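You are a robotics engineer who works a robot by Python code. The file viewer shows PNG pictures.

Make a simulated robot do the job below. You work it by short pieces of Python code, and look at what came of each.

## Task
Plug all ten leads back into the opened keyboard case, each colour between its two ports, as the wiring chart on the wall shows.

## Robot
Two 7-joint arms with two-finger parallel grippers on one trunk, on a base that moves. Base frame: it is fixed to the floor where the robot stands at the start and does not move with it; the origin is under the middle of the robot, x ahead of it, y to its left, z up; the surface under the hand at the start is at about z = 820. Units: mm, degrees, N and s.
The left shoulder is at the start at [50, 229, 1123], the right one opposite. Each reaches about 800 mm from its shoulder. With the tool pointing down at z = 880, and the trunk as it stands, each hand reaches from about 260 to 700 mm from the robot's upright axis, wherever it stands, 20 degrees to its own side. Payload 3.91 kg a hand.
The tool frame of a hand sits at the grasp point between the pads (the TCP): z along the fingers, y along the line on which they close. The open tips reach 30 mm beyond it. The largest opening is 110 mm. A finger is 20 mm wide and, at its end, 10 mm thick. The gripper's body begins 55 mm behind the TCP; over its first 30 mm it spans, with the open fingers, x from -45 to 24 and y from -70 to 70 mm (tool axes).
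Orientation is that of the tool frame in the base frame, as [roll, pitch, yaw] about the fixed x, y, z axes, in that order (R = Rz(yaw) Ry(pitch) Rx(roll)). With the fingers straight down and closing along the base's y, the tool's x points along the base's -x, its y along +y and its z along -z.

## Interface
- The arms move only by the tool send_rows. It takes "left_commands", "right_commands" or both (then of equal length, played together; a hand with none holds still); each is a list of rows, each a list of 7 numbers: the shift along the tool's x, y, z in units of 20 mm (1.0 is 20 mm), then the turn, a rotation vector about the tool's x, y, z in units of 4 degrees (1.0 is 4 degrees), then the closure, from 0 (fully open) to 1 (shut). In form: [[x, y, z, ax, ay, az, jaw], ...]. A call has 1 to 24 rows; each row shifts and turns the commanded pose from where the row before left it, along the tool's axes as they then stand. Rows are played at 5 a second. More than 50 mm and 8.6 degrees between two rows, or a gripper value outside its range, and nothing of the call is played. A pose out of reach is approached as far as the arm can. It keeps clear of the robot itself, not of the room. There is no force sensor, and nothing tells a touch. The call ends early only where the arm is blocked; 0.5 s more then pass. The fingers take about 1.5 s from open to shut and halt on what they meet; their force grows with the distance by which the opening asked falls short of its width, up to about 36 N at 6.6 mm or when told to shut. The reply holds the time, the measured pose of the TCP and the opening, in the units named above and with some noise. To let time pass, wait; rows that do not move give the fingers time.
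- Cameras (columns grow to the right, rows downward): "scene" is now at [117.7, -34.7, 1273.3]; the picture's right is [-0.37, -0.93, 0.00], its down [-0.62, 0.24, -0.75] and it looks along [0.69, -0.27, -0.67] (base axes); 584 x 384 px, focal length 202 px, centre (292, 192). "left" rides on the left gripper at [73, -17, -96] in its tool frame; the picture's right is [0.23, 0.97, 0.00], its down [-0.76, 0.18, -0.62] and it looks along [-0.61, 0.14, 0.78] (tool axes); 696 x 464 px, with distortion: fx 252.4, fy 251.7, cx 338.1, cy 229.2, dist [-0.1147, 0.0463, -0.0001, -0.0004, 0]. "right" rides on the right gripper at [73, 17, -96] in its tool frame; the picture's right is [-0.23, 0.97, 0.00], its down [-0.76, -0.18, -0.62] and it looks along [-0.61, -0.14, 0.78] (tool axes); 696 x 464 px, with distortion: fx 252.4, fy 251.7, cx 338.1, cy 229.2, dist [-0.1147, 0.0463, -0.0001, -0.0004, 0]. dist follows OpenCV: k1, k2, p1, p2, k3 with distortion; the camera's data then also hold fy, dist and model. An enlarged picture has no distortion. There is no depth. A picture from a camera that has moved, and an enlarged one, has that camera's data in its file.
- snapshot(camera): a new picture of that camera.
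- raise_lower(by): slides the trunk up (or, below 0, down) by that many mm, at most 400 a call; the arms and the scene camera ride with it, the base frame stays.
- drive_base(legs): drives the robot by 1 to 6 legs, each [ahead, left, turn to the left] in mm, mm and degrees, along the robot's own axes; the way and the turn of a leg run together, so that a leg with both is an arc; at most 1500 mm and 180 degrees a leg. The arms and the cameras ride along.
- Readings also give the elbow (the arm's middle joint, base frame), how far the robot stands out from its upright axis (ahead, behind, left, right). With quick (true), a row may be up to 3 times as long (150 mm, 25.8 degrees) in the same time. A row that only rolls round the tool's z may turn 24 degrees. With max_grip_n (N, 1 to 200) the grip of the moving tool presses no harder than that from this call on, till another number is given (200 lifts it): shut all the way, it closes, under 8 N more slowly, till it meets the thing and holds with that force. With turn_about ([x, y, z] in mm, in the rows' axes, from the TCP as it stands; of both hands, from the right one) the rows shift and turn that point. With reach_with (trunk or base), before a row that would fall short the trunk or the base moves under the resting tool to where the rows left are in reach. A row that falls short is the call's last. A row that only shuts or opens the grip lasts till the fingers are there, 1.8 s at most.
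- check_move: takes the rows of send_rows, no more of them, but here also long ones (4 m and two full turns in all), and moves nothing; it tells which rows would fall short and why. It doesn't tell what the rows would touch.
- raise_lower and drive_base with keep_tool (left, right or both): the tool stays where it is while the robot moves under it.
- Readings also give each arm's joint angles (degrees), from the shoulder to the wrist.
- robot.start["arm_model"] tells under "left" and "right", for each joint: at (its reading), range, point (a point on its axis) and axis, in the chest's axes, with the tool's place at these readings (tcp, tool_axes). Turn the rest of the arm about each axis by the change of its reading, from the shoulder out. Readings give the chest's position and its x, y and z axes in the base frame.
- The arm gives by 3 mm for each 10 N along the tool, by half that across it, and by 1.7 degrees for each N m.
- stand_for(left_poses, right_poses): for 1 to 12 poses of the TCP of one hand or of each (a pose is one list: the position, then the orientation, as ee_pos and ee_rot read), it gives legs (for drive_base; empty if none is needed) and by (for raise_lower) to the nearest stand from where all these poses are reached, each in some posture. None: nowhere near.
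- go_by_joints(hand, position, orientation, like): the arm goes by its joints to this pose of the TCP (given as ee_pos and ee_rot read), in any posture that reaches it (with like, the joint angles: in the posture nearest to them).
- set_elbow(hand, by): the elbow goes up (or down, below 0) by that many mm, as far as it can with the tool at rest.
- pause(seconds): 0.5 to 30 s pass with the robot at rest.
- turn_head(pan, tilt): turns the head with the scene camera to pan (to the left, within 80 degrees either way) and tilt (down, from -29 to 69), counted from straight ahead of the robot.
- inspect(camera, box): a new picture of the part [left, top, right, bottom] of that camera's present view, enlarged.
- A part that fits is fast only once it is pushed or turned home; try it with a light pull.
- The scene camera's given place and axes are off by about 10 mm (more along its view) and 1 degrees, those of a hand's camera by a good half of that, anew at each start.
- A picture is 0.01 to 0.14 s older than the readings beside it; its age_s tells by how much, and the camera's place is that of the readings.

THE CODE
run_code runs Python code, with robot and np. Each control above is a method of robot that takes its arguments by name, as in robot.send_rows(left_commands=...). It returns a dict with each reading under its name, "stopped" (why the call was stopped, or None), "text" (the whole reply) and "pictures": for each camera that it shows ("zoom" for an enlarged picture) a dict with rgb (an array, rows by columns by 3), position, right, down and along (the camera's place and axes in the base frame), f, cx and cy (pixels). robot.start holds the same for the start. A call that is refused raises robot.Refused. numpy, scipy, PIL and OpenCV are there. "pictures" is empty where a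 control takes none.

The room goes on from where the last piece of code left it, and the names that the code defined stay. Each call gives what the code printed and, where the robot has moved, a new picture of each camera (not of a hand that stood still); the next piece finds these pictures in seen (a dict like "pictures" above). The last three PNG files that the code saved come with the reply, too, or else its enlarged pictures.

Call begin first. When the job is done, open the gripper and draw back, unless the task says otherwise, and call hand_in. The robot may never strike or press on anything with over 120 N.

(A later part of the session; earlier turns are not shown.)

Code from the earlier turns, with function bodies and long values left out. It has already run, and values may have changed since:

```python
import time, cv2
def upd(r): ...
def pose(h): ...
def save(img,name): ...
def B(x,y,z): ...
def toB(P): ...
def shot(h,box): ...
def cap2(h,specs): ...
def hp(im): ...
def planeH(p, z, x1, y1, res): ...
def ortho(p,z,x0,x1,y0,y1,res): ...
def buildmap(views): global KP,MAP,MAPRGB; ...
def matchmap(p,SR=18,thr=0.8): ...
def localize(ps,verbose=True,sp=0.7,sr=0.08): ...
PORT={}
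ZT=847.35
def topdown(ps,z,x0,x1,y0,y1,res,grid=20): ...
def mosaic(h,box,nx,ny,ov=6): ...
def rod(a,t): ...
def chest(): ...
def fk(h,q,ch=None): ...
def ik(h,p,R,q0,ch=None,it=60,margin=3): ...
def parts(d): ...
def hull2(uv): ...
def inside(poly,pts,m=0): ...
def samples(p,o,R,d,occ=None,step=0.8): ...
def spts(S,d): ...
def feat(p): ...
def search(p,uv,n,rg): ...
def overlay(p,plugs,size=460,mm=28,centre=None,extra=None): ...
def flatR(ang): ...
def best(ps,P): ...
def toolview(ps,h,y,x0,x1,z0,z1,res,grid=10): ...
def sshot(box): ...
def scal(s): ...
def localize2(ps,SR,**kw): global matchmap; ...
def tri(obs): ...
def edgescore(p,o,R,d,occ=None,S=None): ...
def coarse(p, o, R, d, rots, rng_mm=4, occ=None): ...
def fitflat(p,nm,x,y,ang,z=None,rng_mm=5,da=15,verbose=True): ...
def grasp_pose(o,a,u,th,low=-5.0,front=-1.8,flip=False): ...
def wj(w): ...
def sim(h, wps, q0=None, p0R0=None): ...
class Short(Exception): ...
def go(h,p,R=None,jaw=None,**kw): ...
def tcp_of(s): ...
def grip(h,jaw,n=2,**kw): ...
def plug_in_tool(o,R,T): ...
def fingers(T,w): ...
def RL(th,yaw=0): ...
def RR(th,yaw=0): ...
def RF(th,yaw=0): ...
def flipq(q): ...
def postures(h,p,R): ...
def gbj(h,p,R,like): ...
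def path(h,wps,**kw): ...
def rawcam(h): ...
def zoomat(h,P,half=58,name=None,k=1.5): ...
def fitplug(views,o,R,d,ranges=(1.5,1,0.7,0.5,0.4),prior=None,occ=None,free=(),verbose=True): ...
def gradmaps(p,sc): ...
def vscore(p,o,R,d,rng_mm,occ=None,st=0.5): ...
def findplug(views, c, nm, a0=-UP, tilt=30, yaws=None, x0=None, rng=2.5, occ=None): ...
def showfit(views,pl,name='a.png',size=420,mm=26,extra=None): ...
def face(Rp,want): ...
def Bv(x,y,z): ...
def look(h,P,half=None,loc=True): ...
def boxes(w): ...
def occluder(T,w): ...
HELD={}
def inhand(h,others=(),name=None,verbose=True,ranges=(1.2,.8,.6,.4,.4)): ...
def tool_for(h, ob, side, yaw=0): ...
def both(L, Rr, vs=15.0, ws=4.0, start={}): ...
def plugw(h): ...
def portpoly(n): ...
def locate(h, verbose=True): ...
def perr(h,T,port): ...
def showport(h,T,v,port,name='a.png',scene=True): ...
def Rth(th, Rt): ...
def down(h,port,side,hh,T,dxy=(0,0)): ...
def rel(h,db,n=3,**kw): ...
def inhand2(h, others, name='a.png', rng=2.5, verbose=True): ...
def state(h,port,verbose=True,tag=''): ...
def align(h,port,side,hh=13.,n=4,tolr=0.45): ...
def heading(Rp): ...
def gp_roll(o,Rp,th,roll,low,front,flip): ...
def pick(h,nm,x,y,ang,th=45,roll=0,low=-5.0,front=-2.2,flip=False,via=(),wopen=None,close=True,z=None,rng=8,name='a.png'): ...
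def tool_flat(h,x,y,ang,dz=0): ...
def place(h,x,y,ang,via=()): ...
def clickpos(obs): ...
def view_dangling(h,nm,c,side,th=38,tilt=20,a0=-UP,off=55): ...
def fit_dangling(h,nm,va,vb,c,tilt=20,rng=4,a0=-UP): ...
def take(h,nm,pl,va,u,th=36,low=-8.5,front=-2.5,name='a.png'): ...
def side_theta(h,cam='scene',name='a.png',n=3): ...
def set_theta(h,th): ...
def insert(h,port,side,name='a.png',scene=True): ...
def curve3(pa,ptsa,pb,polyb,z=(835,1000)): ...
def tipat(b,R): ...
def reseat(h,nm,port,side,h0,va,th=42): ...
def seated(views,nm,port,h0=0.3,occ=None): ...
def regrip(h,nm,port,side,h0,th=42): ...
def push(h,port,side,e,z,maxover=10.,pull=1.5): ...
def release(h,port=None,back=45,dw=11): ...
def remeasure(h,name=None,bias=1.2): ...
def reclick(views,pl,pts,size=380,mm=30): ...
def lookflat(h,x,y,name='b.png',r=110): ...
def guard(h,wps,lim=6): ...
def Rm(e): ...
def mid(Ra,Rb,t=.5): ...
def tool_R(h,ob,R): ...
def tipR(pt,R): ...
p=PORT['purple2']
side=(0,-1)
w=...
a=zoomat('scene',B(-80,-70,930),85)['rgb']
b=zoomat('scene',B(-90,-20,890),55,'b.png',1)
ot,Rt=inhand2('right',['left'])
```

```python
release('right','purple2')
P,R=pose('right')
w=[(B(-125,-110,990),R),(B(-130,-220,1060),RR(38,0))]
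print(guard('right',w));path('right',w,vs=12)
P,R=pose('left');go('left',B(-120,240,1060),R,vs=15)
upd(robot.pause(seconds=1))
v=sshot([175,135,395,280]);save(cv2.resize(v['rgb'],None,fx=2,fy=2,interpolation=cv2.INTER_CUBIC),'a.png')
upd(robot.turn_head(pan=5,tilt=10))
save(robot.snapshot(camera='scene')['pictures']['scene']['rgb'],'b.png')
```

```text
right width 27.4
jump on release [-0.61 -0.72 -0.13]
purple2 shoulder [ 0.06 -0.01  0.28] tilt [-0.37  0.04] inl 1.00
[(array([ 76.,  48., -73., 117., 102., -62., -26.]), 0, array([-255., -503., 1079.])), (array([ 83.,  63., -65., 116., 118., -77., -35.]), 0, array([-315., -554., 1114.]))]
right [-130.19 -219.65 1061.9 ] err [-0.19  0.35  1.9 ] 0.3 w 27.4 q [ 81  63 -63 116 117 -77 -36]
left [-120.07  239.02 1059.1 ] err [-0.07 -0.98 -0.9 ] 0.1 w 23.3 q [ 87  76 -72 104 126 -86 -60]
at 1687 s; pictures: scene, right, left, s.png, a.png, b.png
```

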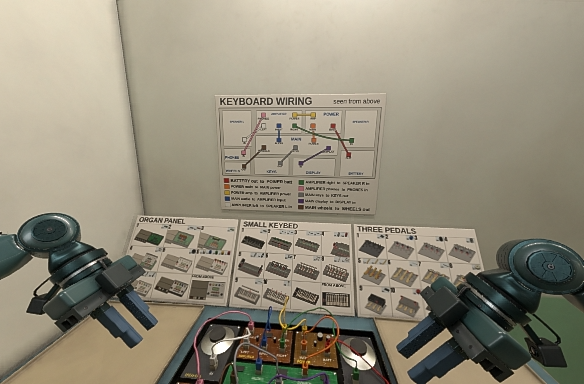

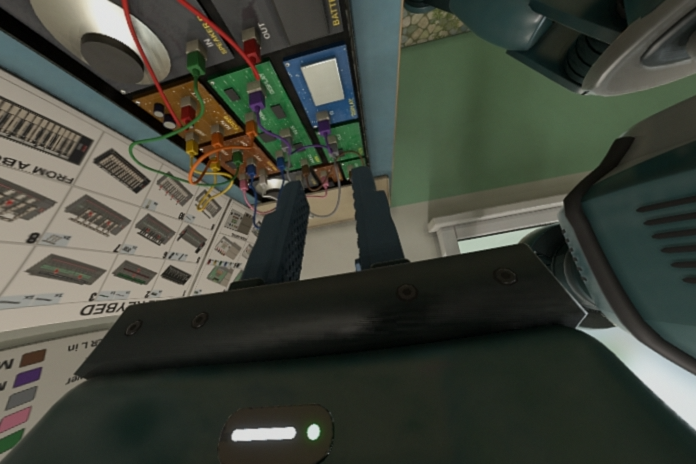

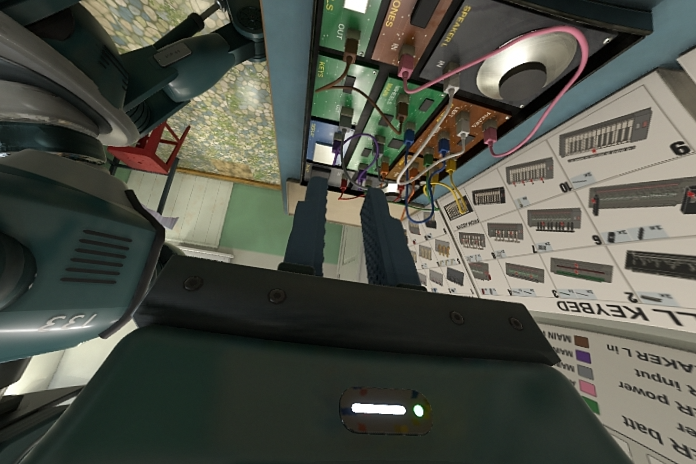

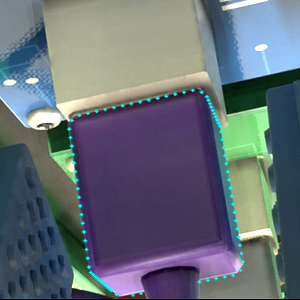

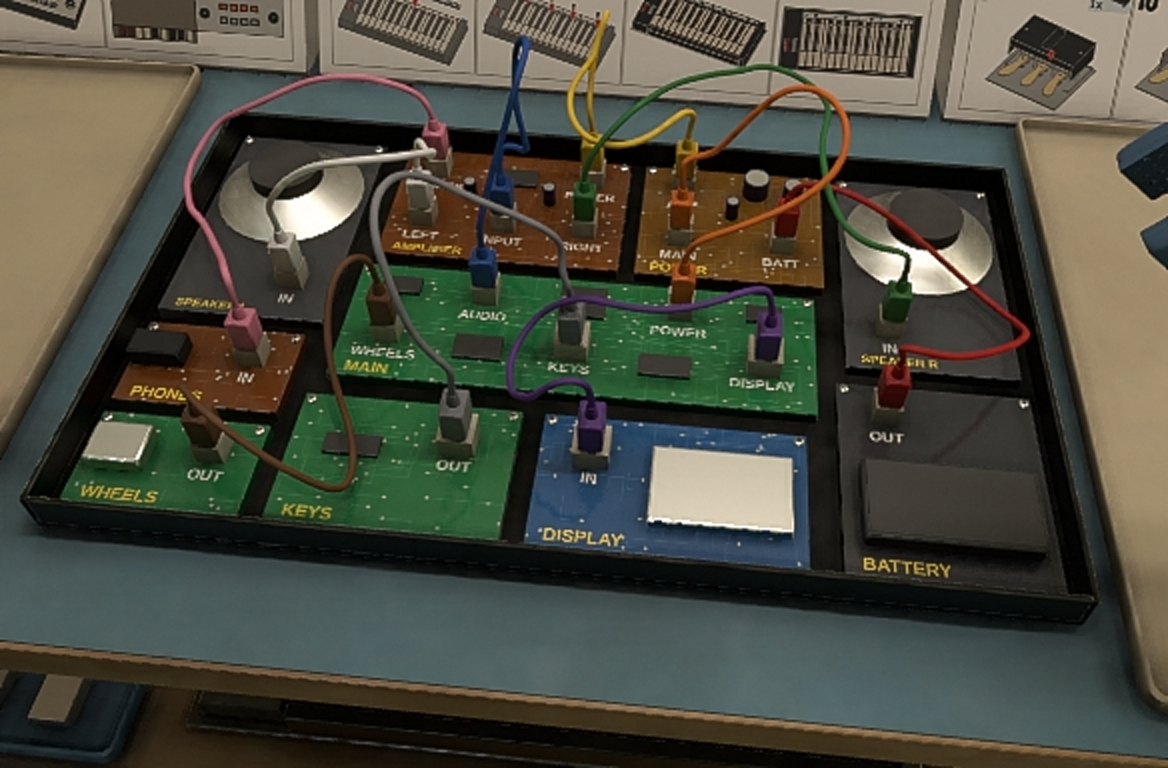

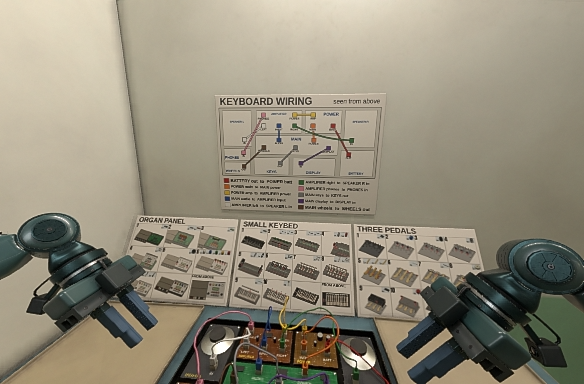

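```python
v=sshot([210,90,394,216]);save(cv2.resize(v['rgb'],None,fx=1.8,fy=1.8,interpolation=cv2.INTER_CUBIC),'b.png')
upd(robot.turn_head(pan=5,tilt=47));upd(robot.pause(seconds=0.5))
ims=[]
for port in sorted(PORT):
    nm=port[:-1];p=PORT[port];c=B(p['x'],p['y'],ZT+8)
    h='left' if p['y']>30 else 'right'
    vs=[look('scene',c),look(h,c,58)]
    print([x.get('sig') for x in vs],end=' ')
    try:
        pl=seated([x for x in vs if x.get('sig')] or vs,nm,port,h0=0.3)
    except Exception as e:
        print(port,e);continue
    im=np.vstack([overlay(x,[pl],170,20) for x in vs]);im=np.ascontiguousarray(im);cv2.putText(im,port,(3,14),0,0.5,(255,255,0),1);ims.append(im)
save(np.vstack([np.hstack(ims[:10]),np.hstack(ims[10:20])]),'a.png')
```

```text
[0.15, 0.15] blue1 shoulder [0.04 0.02 0.21] tilt [-0.82 -0.7 ] inl 0.89
[0.15, 0.15] blue2 shoulder [0.01 0.01 0.23] tilt [0.26 0.05] inl 0.87
[0.15, 0.15] brown1 shoulder [ 0.   -0.01  0.01] tilt [0.22 0.33] inl 0.87
[0.15, 0.15] brown2 shoulder [-0.08 -0.    0.1 ] tilt [0.15 0.15] inl 0.75
[0.15, 0.15] green1 shoulder [ 0.08 -0.05  0.09] tilt [-0.68  0.55] inl 0.85
[0.15, 0.15] green2 shoulder [0.04 0.01 0.32] tilt [0.   0.38] inl 0.82
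[0.15, 0.15] grey1 shoulder [ 0.08 -0.02  0.08] tilt [-0.67 -0.01] inl 0.80
[0.15, 0.15] grey2 shoulder [0.04 0.03 0.16] tilt [-0.66 -0.13] inl 0.88
[0.15, 0.15] orange1 shoulder [-0.04  0.02  0.22] tilt [-0.48  0.35] inl 0.66
[0.15, 0.15] orange2 shoulder [ 0.05 -0.03  0.25] tilt [-0.38  0.04] inl 0.86
[0.15, 0.15] pink1 shoulder [0.06 0.07 0.07] tilt [-0.65 -0.01] inl 0.84
[0.15, 0.15] pink2 shoulder [0.   0.02 0.06] tilt [-0.32  0.18] inl 0.86
[0.15, 0.15] purple1 shoulder [ 0.07 -0.    0.12] tilt [-0.79  0.19] inl 0.94
[0.15, 0.15] purple2 shoulder [0.   0.01 0.25] tilt [-0.56  0.54] inl 0.78
[0.15, 0.15] red1 shoulder [ 0.04 -0.02  0.24] tilt [-0.16  0.07] inl 0.87
[0.15, 0.15] red2 shoulder [ 0.08 -0.02  0.49] tilt [-0.12  0.03] inl 0.84
[0.15, 0.15] white1 shoulder [0.06 0.06 0.26] tilt [-0.51  0.  ] inl 0.86
[0.15, 0.15] white2 shoulder [0.04 0.04 0.2 ] tilt [0.02 0.1 ] inl 0.95
[0.15, 0.15] yellow1 shoulder [-0.02  0.02  0.43] tilt [ 0.6  -0.52] inl 0.68
[0.15, 0.15] yellow2 shoulder [-0.   -0.    0.14] tilt [ 0.03 -0.11] inl 0.82
at 1689 s; pictures: scene, b.png, a.png
```

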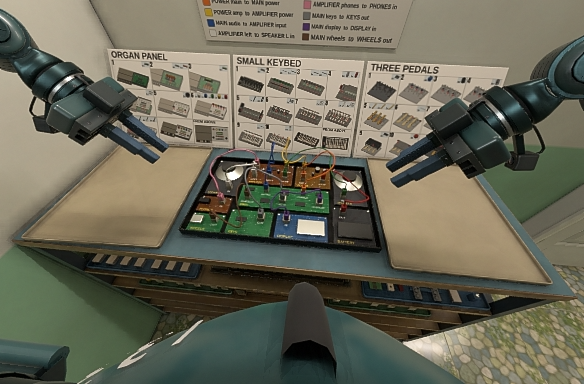

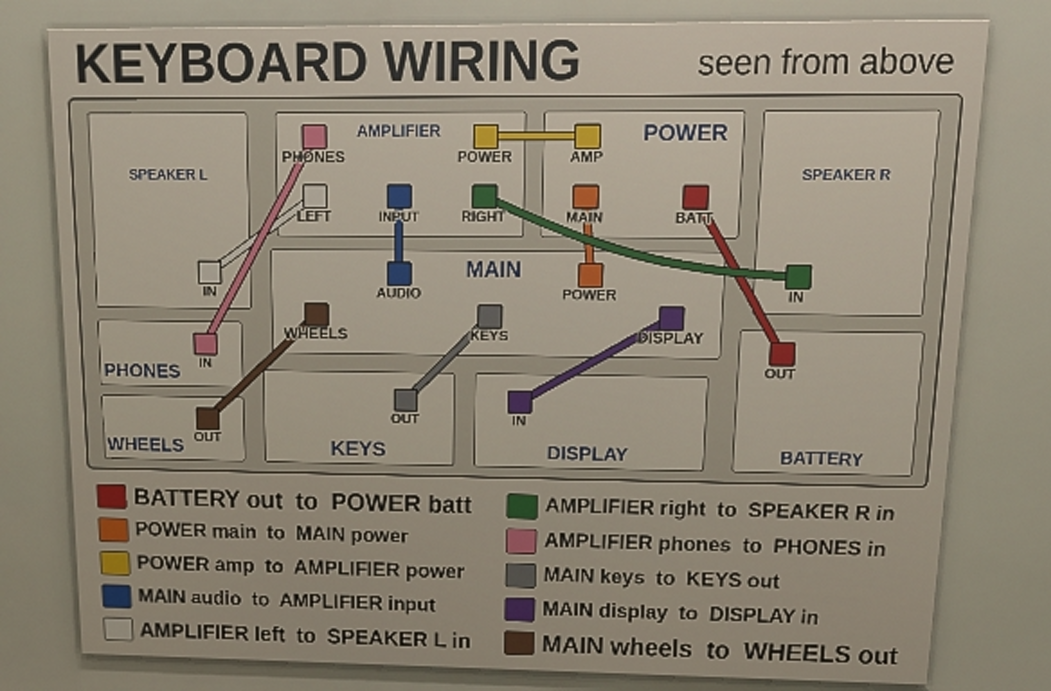

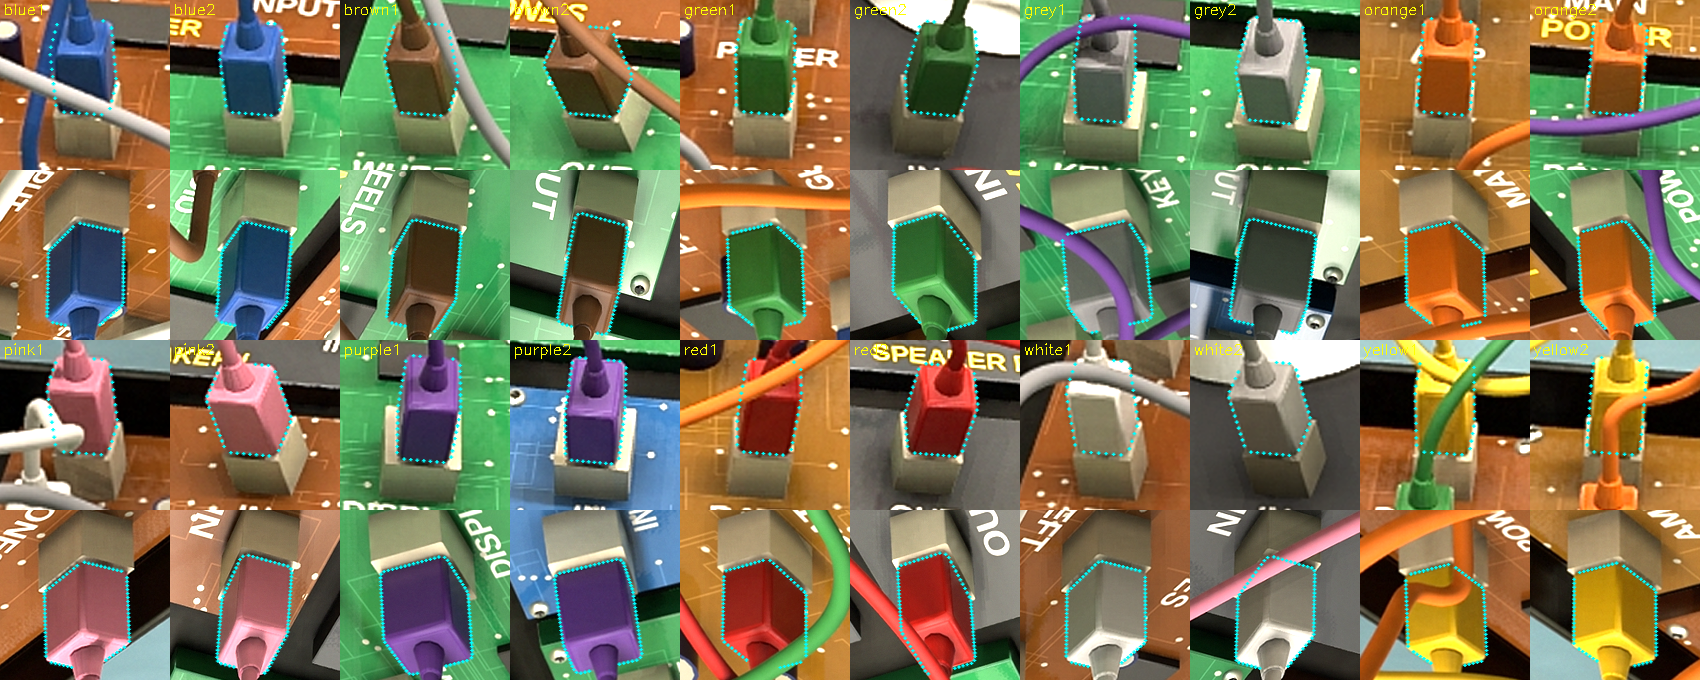

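```python
print(HELD,toB(pose('left')[0]),toB(pose('right')[0]))
w=[(B(-135,-190,1010),RR(38,-45)),(B(-135,-159,950),RF(38,0))]
print(guard('right',w));path('right',w,vs=12,ws=5);upd(robot.pause(seconds=1))
ims=[]
for port in('red2','purple1','green2'):
    p=PORT[port];v=look('right',B(p['x'],p['y'],ZT+8),58);print(v.get('sig'),end=' ')
    pl=seated([v],port[:-1],port,h0=0.3);ims.append(overlay(v,[pl],400,18))
save(np.hstack(ims),'a.png')
wl=[(B(20,200,1060),RL(30,0)),(B(110,110,1030),RL(25,0))]
print(guard('left',wl));path('left',wl,vs=14,ws=5);upd(robot.pause(seconds=1))
ims=[]
for port in('yellow1','yellow2','green1'):
    p=PORT[port];v=look('left',B(p['x'],p['y'],ZT+8),58);print(v.get('sig'),end=' ')
    pl=seated([v],port[:-1],port,h0=0.3);ims.append(overlay(v,[pl],400,18))
save(np.hstack(ims),'b.png')
```

```text
{} [-119.58  239.19 1059.2 ] [-130.21 -219.55 1061.5 ]
[(array([ 81.,  64., -73., 138.,  75., -66.,  32.]), 0, array([-317., -553., 1111.])), (array([  76.,   38.,  -84.,  138.,   42., -101.,   93.]), np.float64(4.0), array([-221., -456., 1068.]))]
right [-135.14 -159.17  948.7 ] err [-0.14 -0.17 -1.3 ] 0.4 w 27.4 q [  75   37  -83  138   42 -102   93]
0.15 red2 shoulder [ 0.01 -0.06  0.26] tilt [-0.08 -0.65] inl 1.00
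0.15 purple1 shoulder [ 0.01 -0.    0.26] tilt [-0.17  0.45] inl 0.97
0.15 green2 shoulder [ 0.02 -0.08  0.17] tilt [-0.2  -0.38] inl 0.85
[(array([ 93.,  47., -76.,  71., 114., -93., -63.]), 0, array([-254.,  388., 1143.])), (array([ 94.,  19., -80.,  37., 107., -92., -70.]), 0, array([-179.,  258., 1152.]))]
left [ 112.28  109.71 1031.7 ] err [ 2.28 -0.29  1.7 ] 0.4 w 23.3 q [ 92  19 -78  37 104 -92 -70]
0.15 yellow1 shoulder [ 0.04 -0.02  0.  ] tilt [-0.33 -0.21] inl 1.00
0.15 yellow2 shoulder [-0.06 -0.    0.67] tilt [0.45 0.09] inl 0.94
0.15 green1 shoulder [ 0.19 -0.04  0.14] tilt [-0.27 -0.13] inl 0.96
at 1700 s; pictures: scene, right, left, a.png, b.png
```

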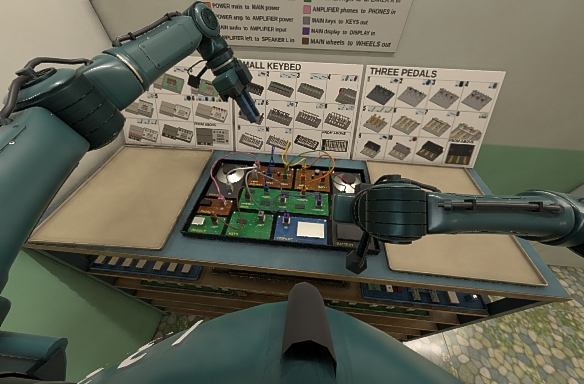

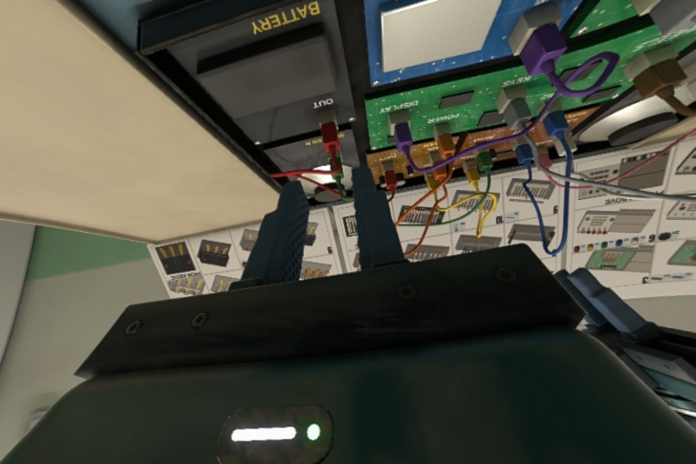

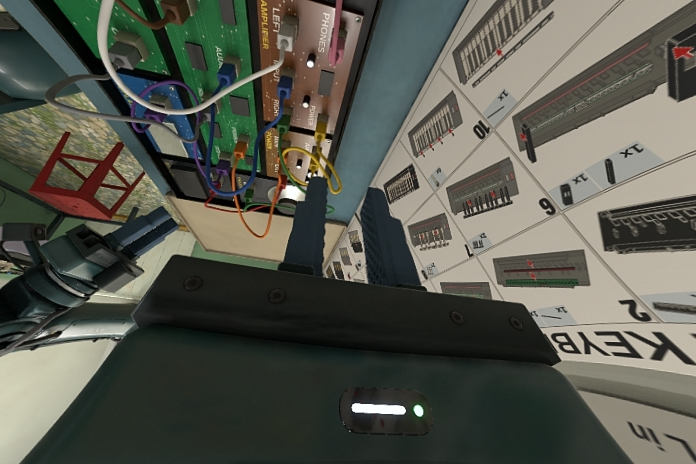

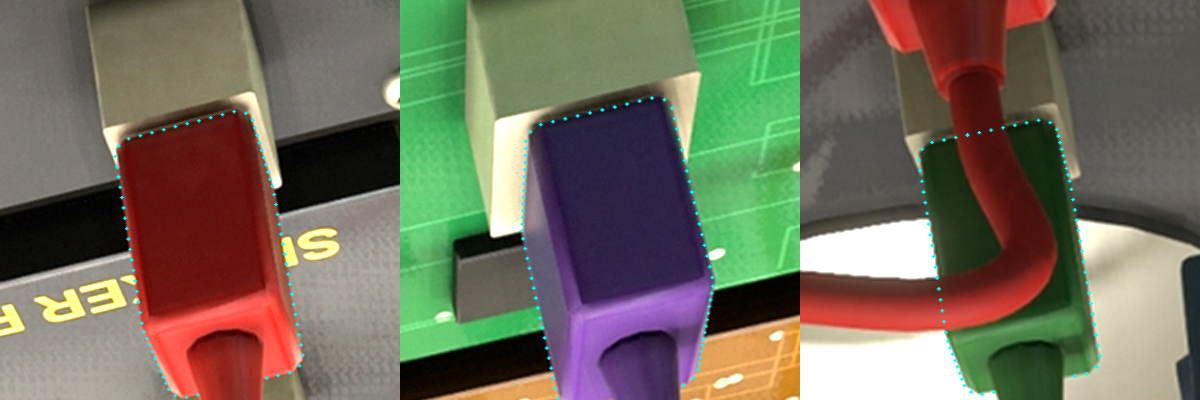

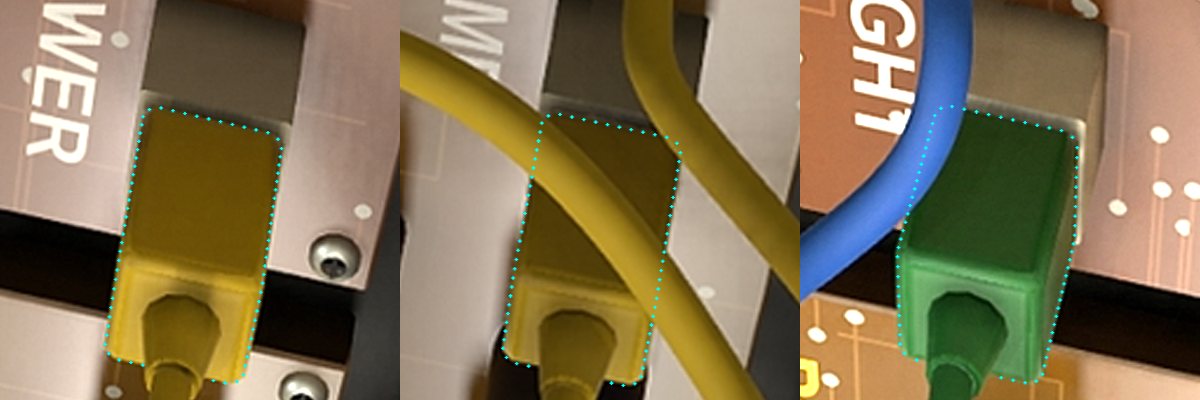

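```python
wl=[(B(20,200,1090),RL(32,0)),(B(-120,240,1100),RL(38,0))]
print(guard('left',wl));path('left',wl,vs=16,ws=5)
w=[(B(-135,-190,1010),RR(38,-45)),(B(-130,-220,1060),RR(38,0))]
print(guard('right',w));path('right',w,vs=14,ws=5)
grip('left',0.0);grip('right',0.0);upd(robot.pause(seconds=3))
p=PORT['yellow2'];c=B(p['x'],p['y'],ZT+8)
vs=[look('scene',c),look('right',c,58)];print([x.get('sig') for x in vs])
pl=seated(vs,'yellow','yellow2',h0=0.6);seated(vs[1:],'yellow','yellow2',h0=0.6)
save(np.hstack([overlay(x,[pl],400,18) for x in vs]),'b.png')
P,R=pose('right');go('right',B(-130,-300,1110),R,vs=14);upd(robot.pause(seconds=2))
v=sshot([175,135,395,280]);save(cv2.resize(v['rgb'],None,fx=1.6,fy=1.6,interpolation=cv2.INTER_CUBIC),'a.png')
```

```text
[(array([ 92.,  47., -71.,  69., 114., -96., -62.]), 0, array([-251.,  386., 1153.])), (array([ 86.,  74., -65., 102., 127., -91., -56.]), 0, array([-378.,  467., 1141.]))]
left [-121.34  240.26 1100.5 ] err [-1.34  0.26  0.5 ] 0.3 w 23.3 q [ 86  74 -63 102 127 -92 -55]
[(array([ 82.,  64., -75., 138.,  74., -65.,  32.]), np.float64(3.7), array([-317., -554., 1117.])), (array([ 85.,  64., -69., 117., 118., -75., -37.]), 0, array([-319., -555., 1127.]))]
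right [-128.82 -219.36 1059.9 ] err [ 1.18  0.64 -0.1 ] 0.2 w 27.4 q [ 83  63 -65 116 118 -77 -36]
left width 110.1
right width 109.8
[0.15, 0.15]
yellow2 shoulder [ 0.02 -0.01  0.13] tilt [ 0.14 -0.13] inl 0.82
yellow2 shoulder [ 0.01 -0.01  0.14] tilt [ 0.08 -0.04] inl 0.96
right [-131.65 -298.74 1110.6 ] err [-1.65  1.26  0.6 ] 0.0 w 109.8 q [ 86  71 -59 108 126 -90 -44]
at 1719 s; pictures: scene, right, left, b.png, a.png
```

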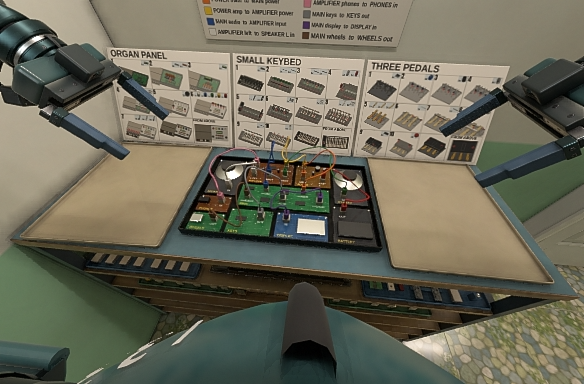

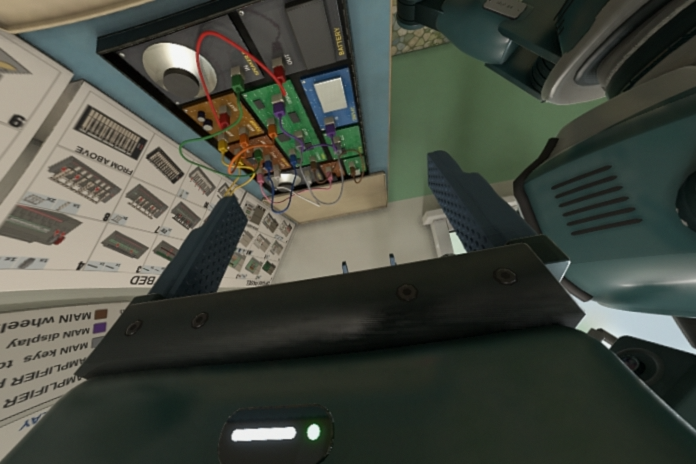

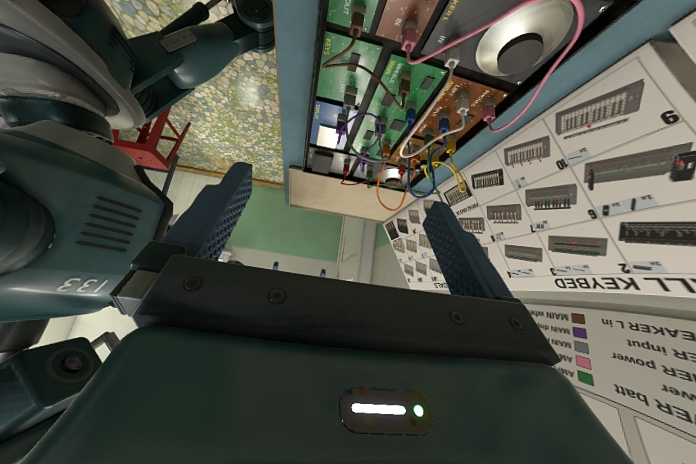

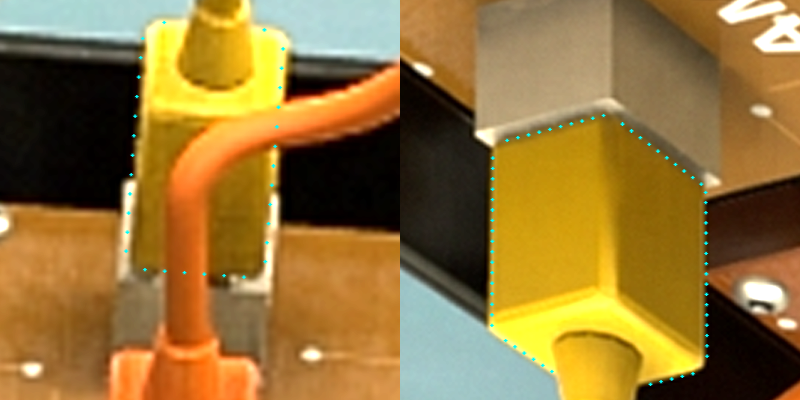

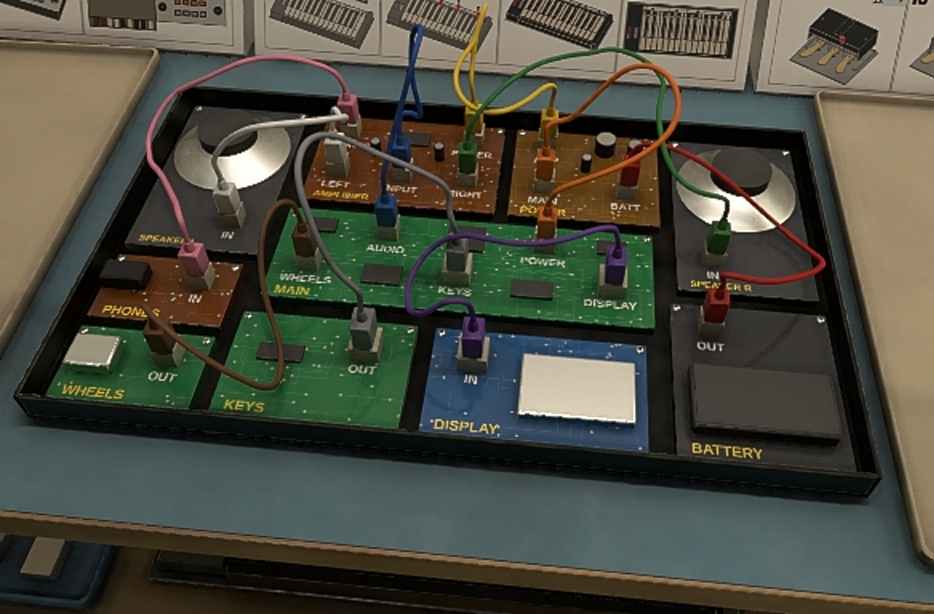

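Request:
hand_in()

```text
Handed in.
```

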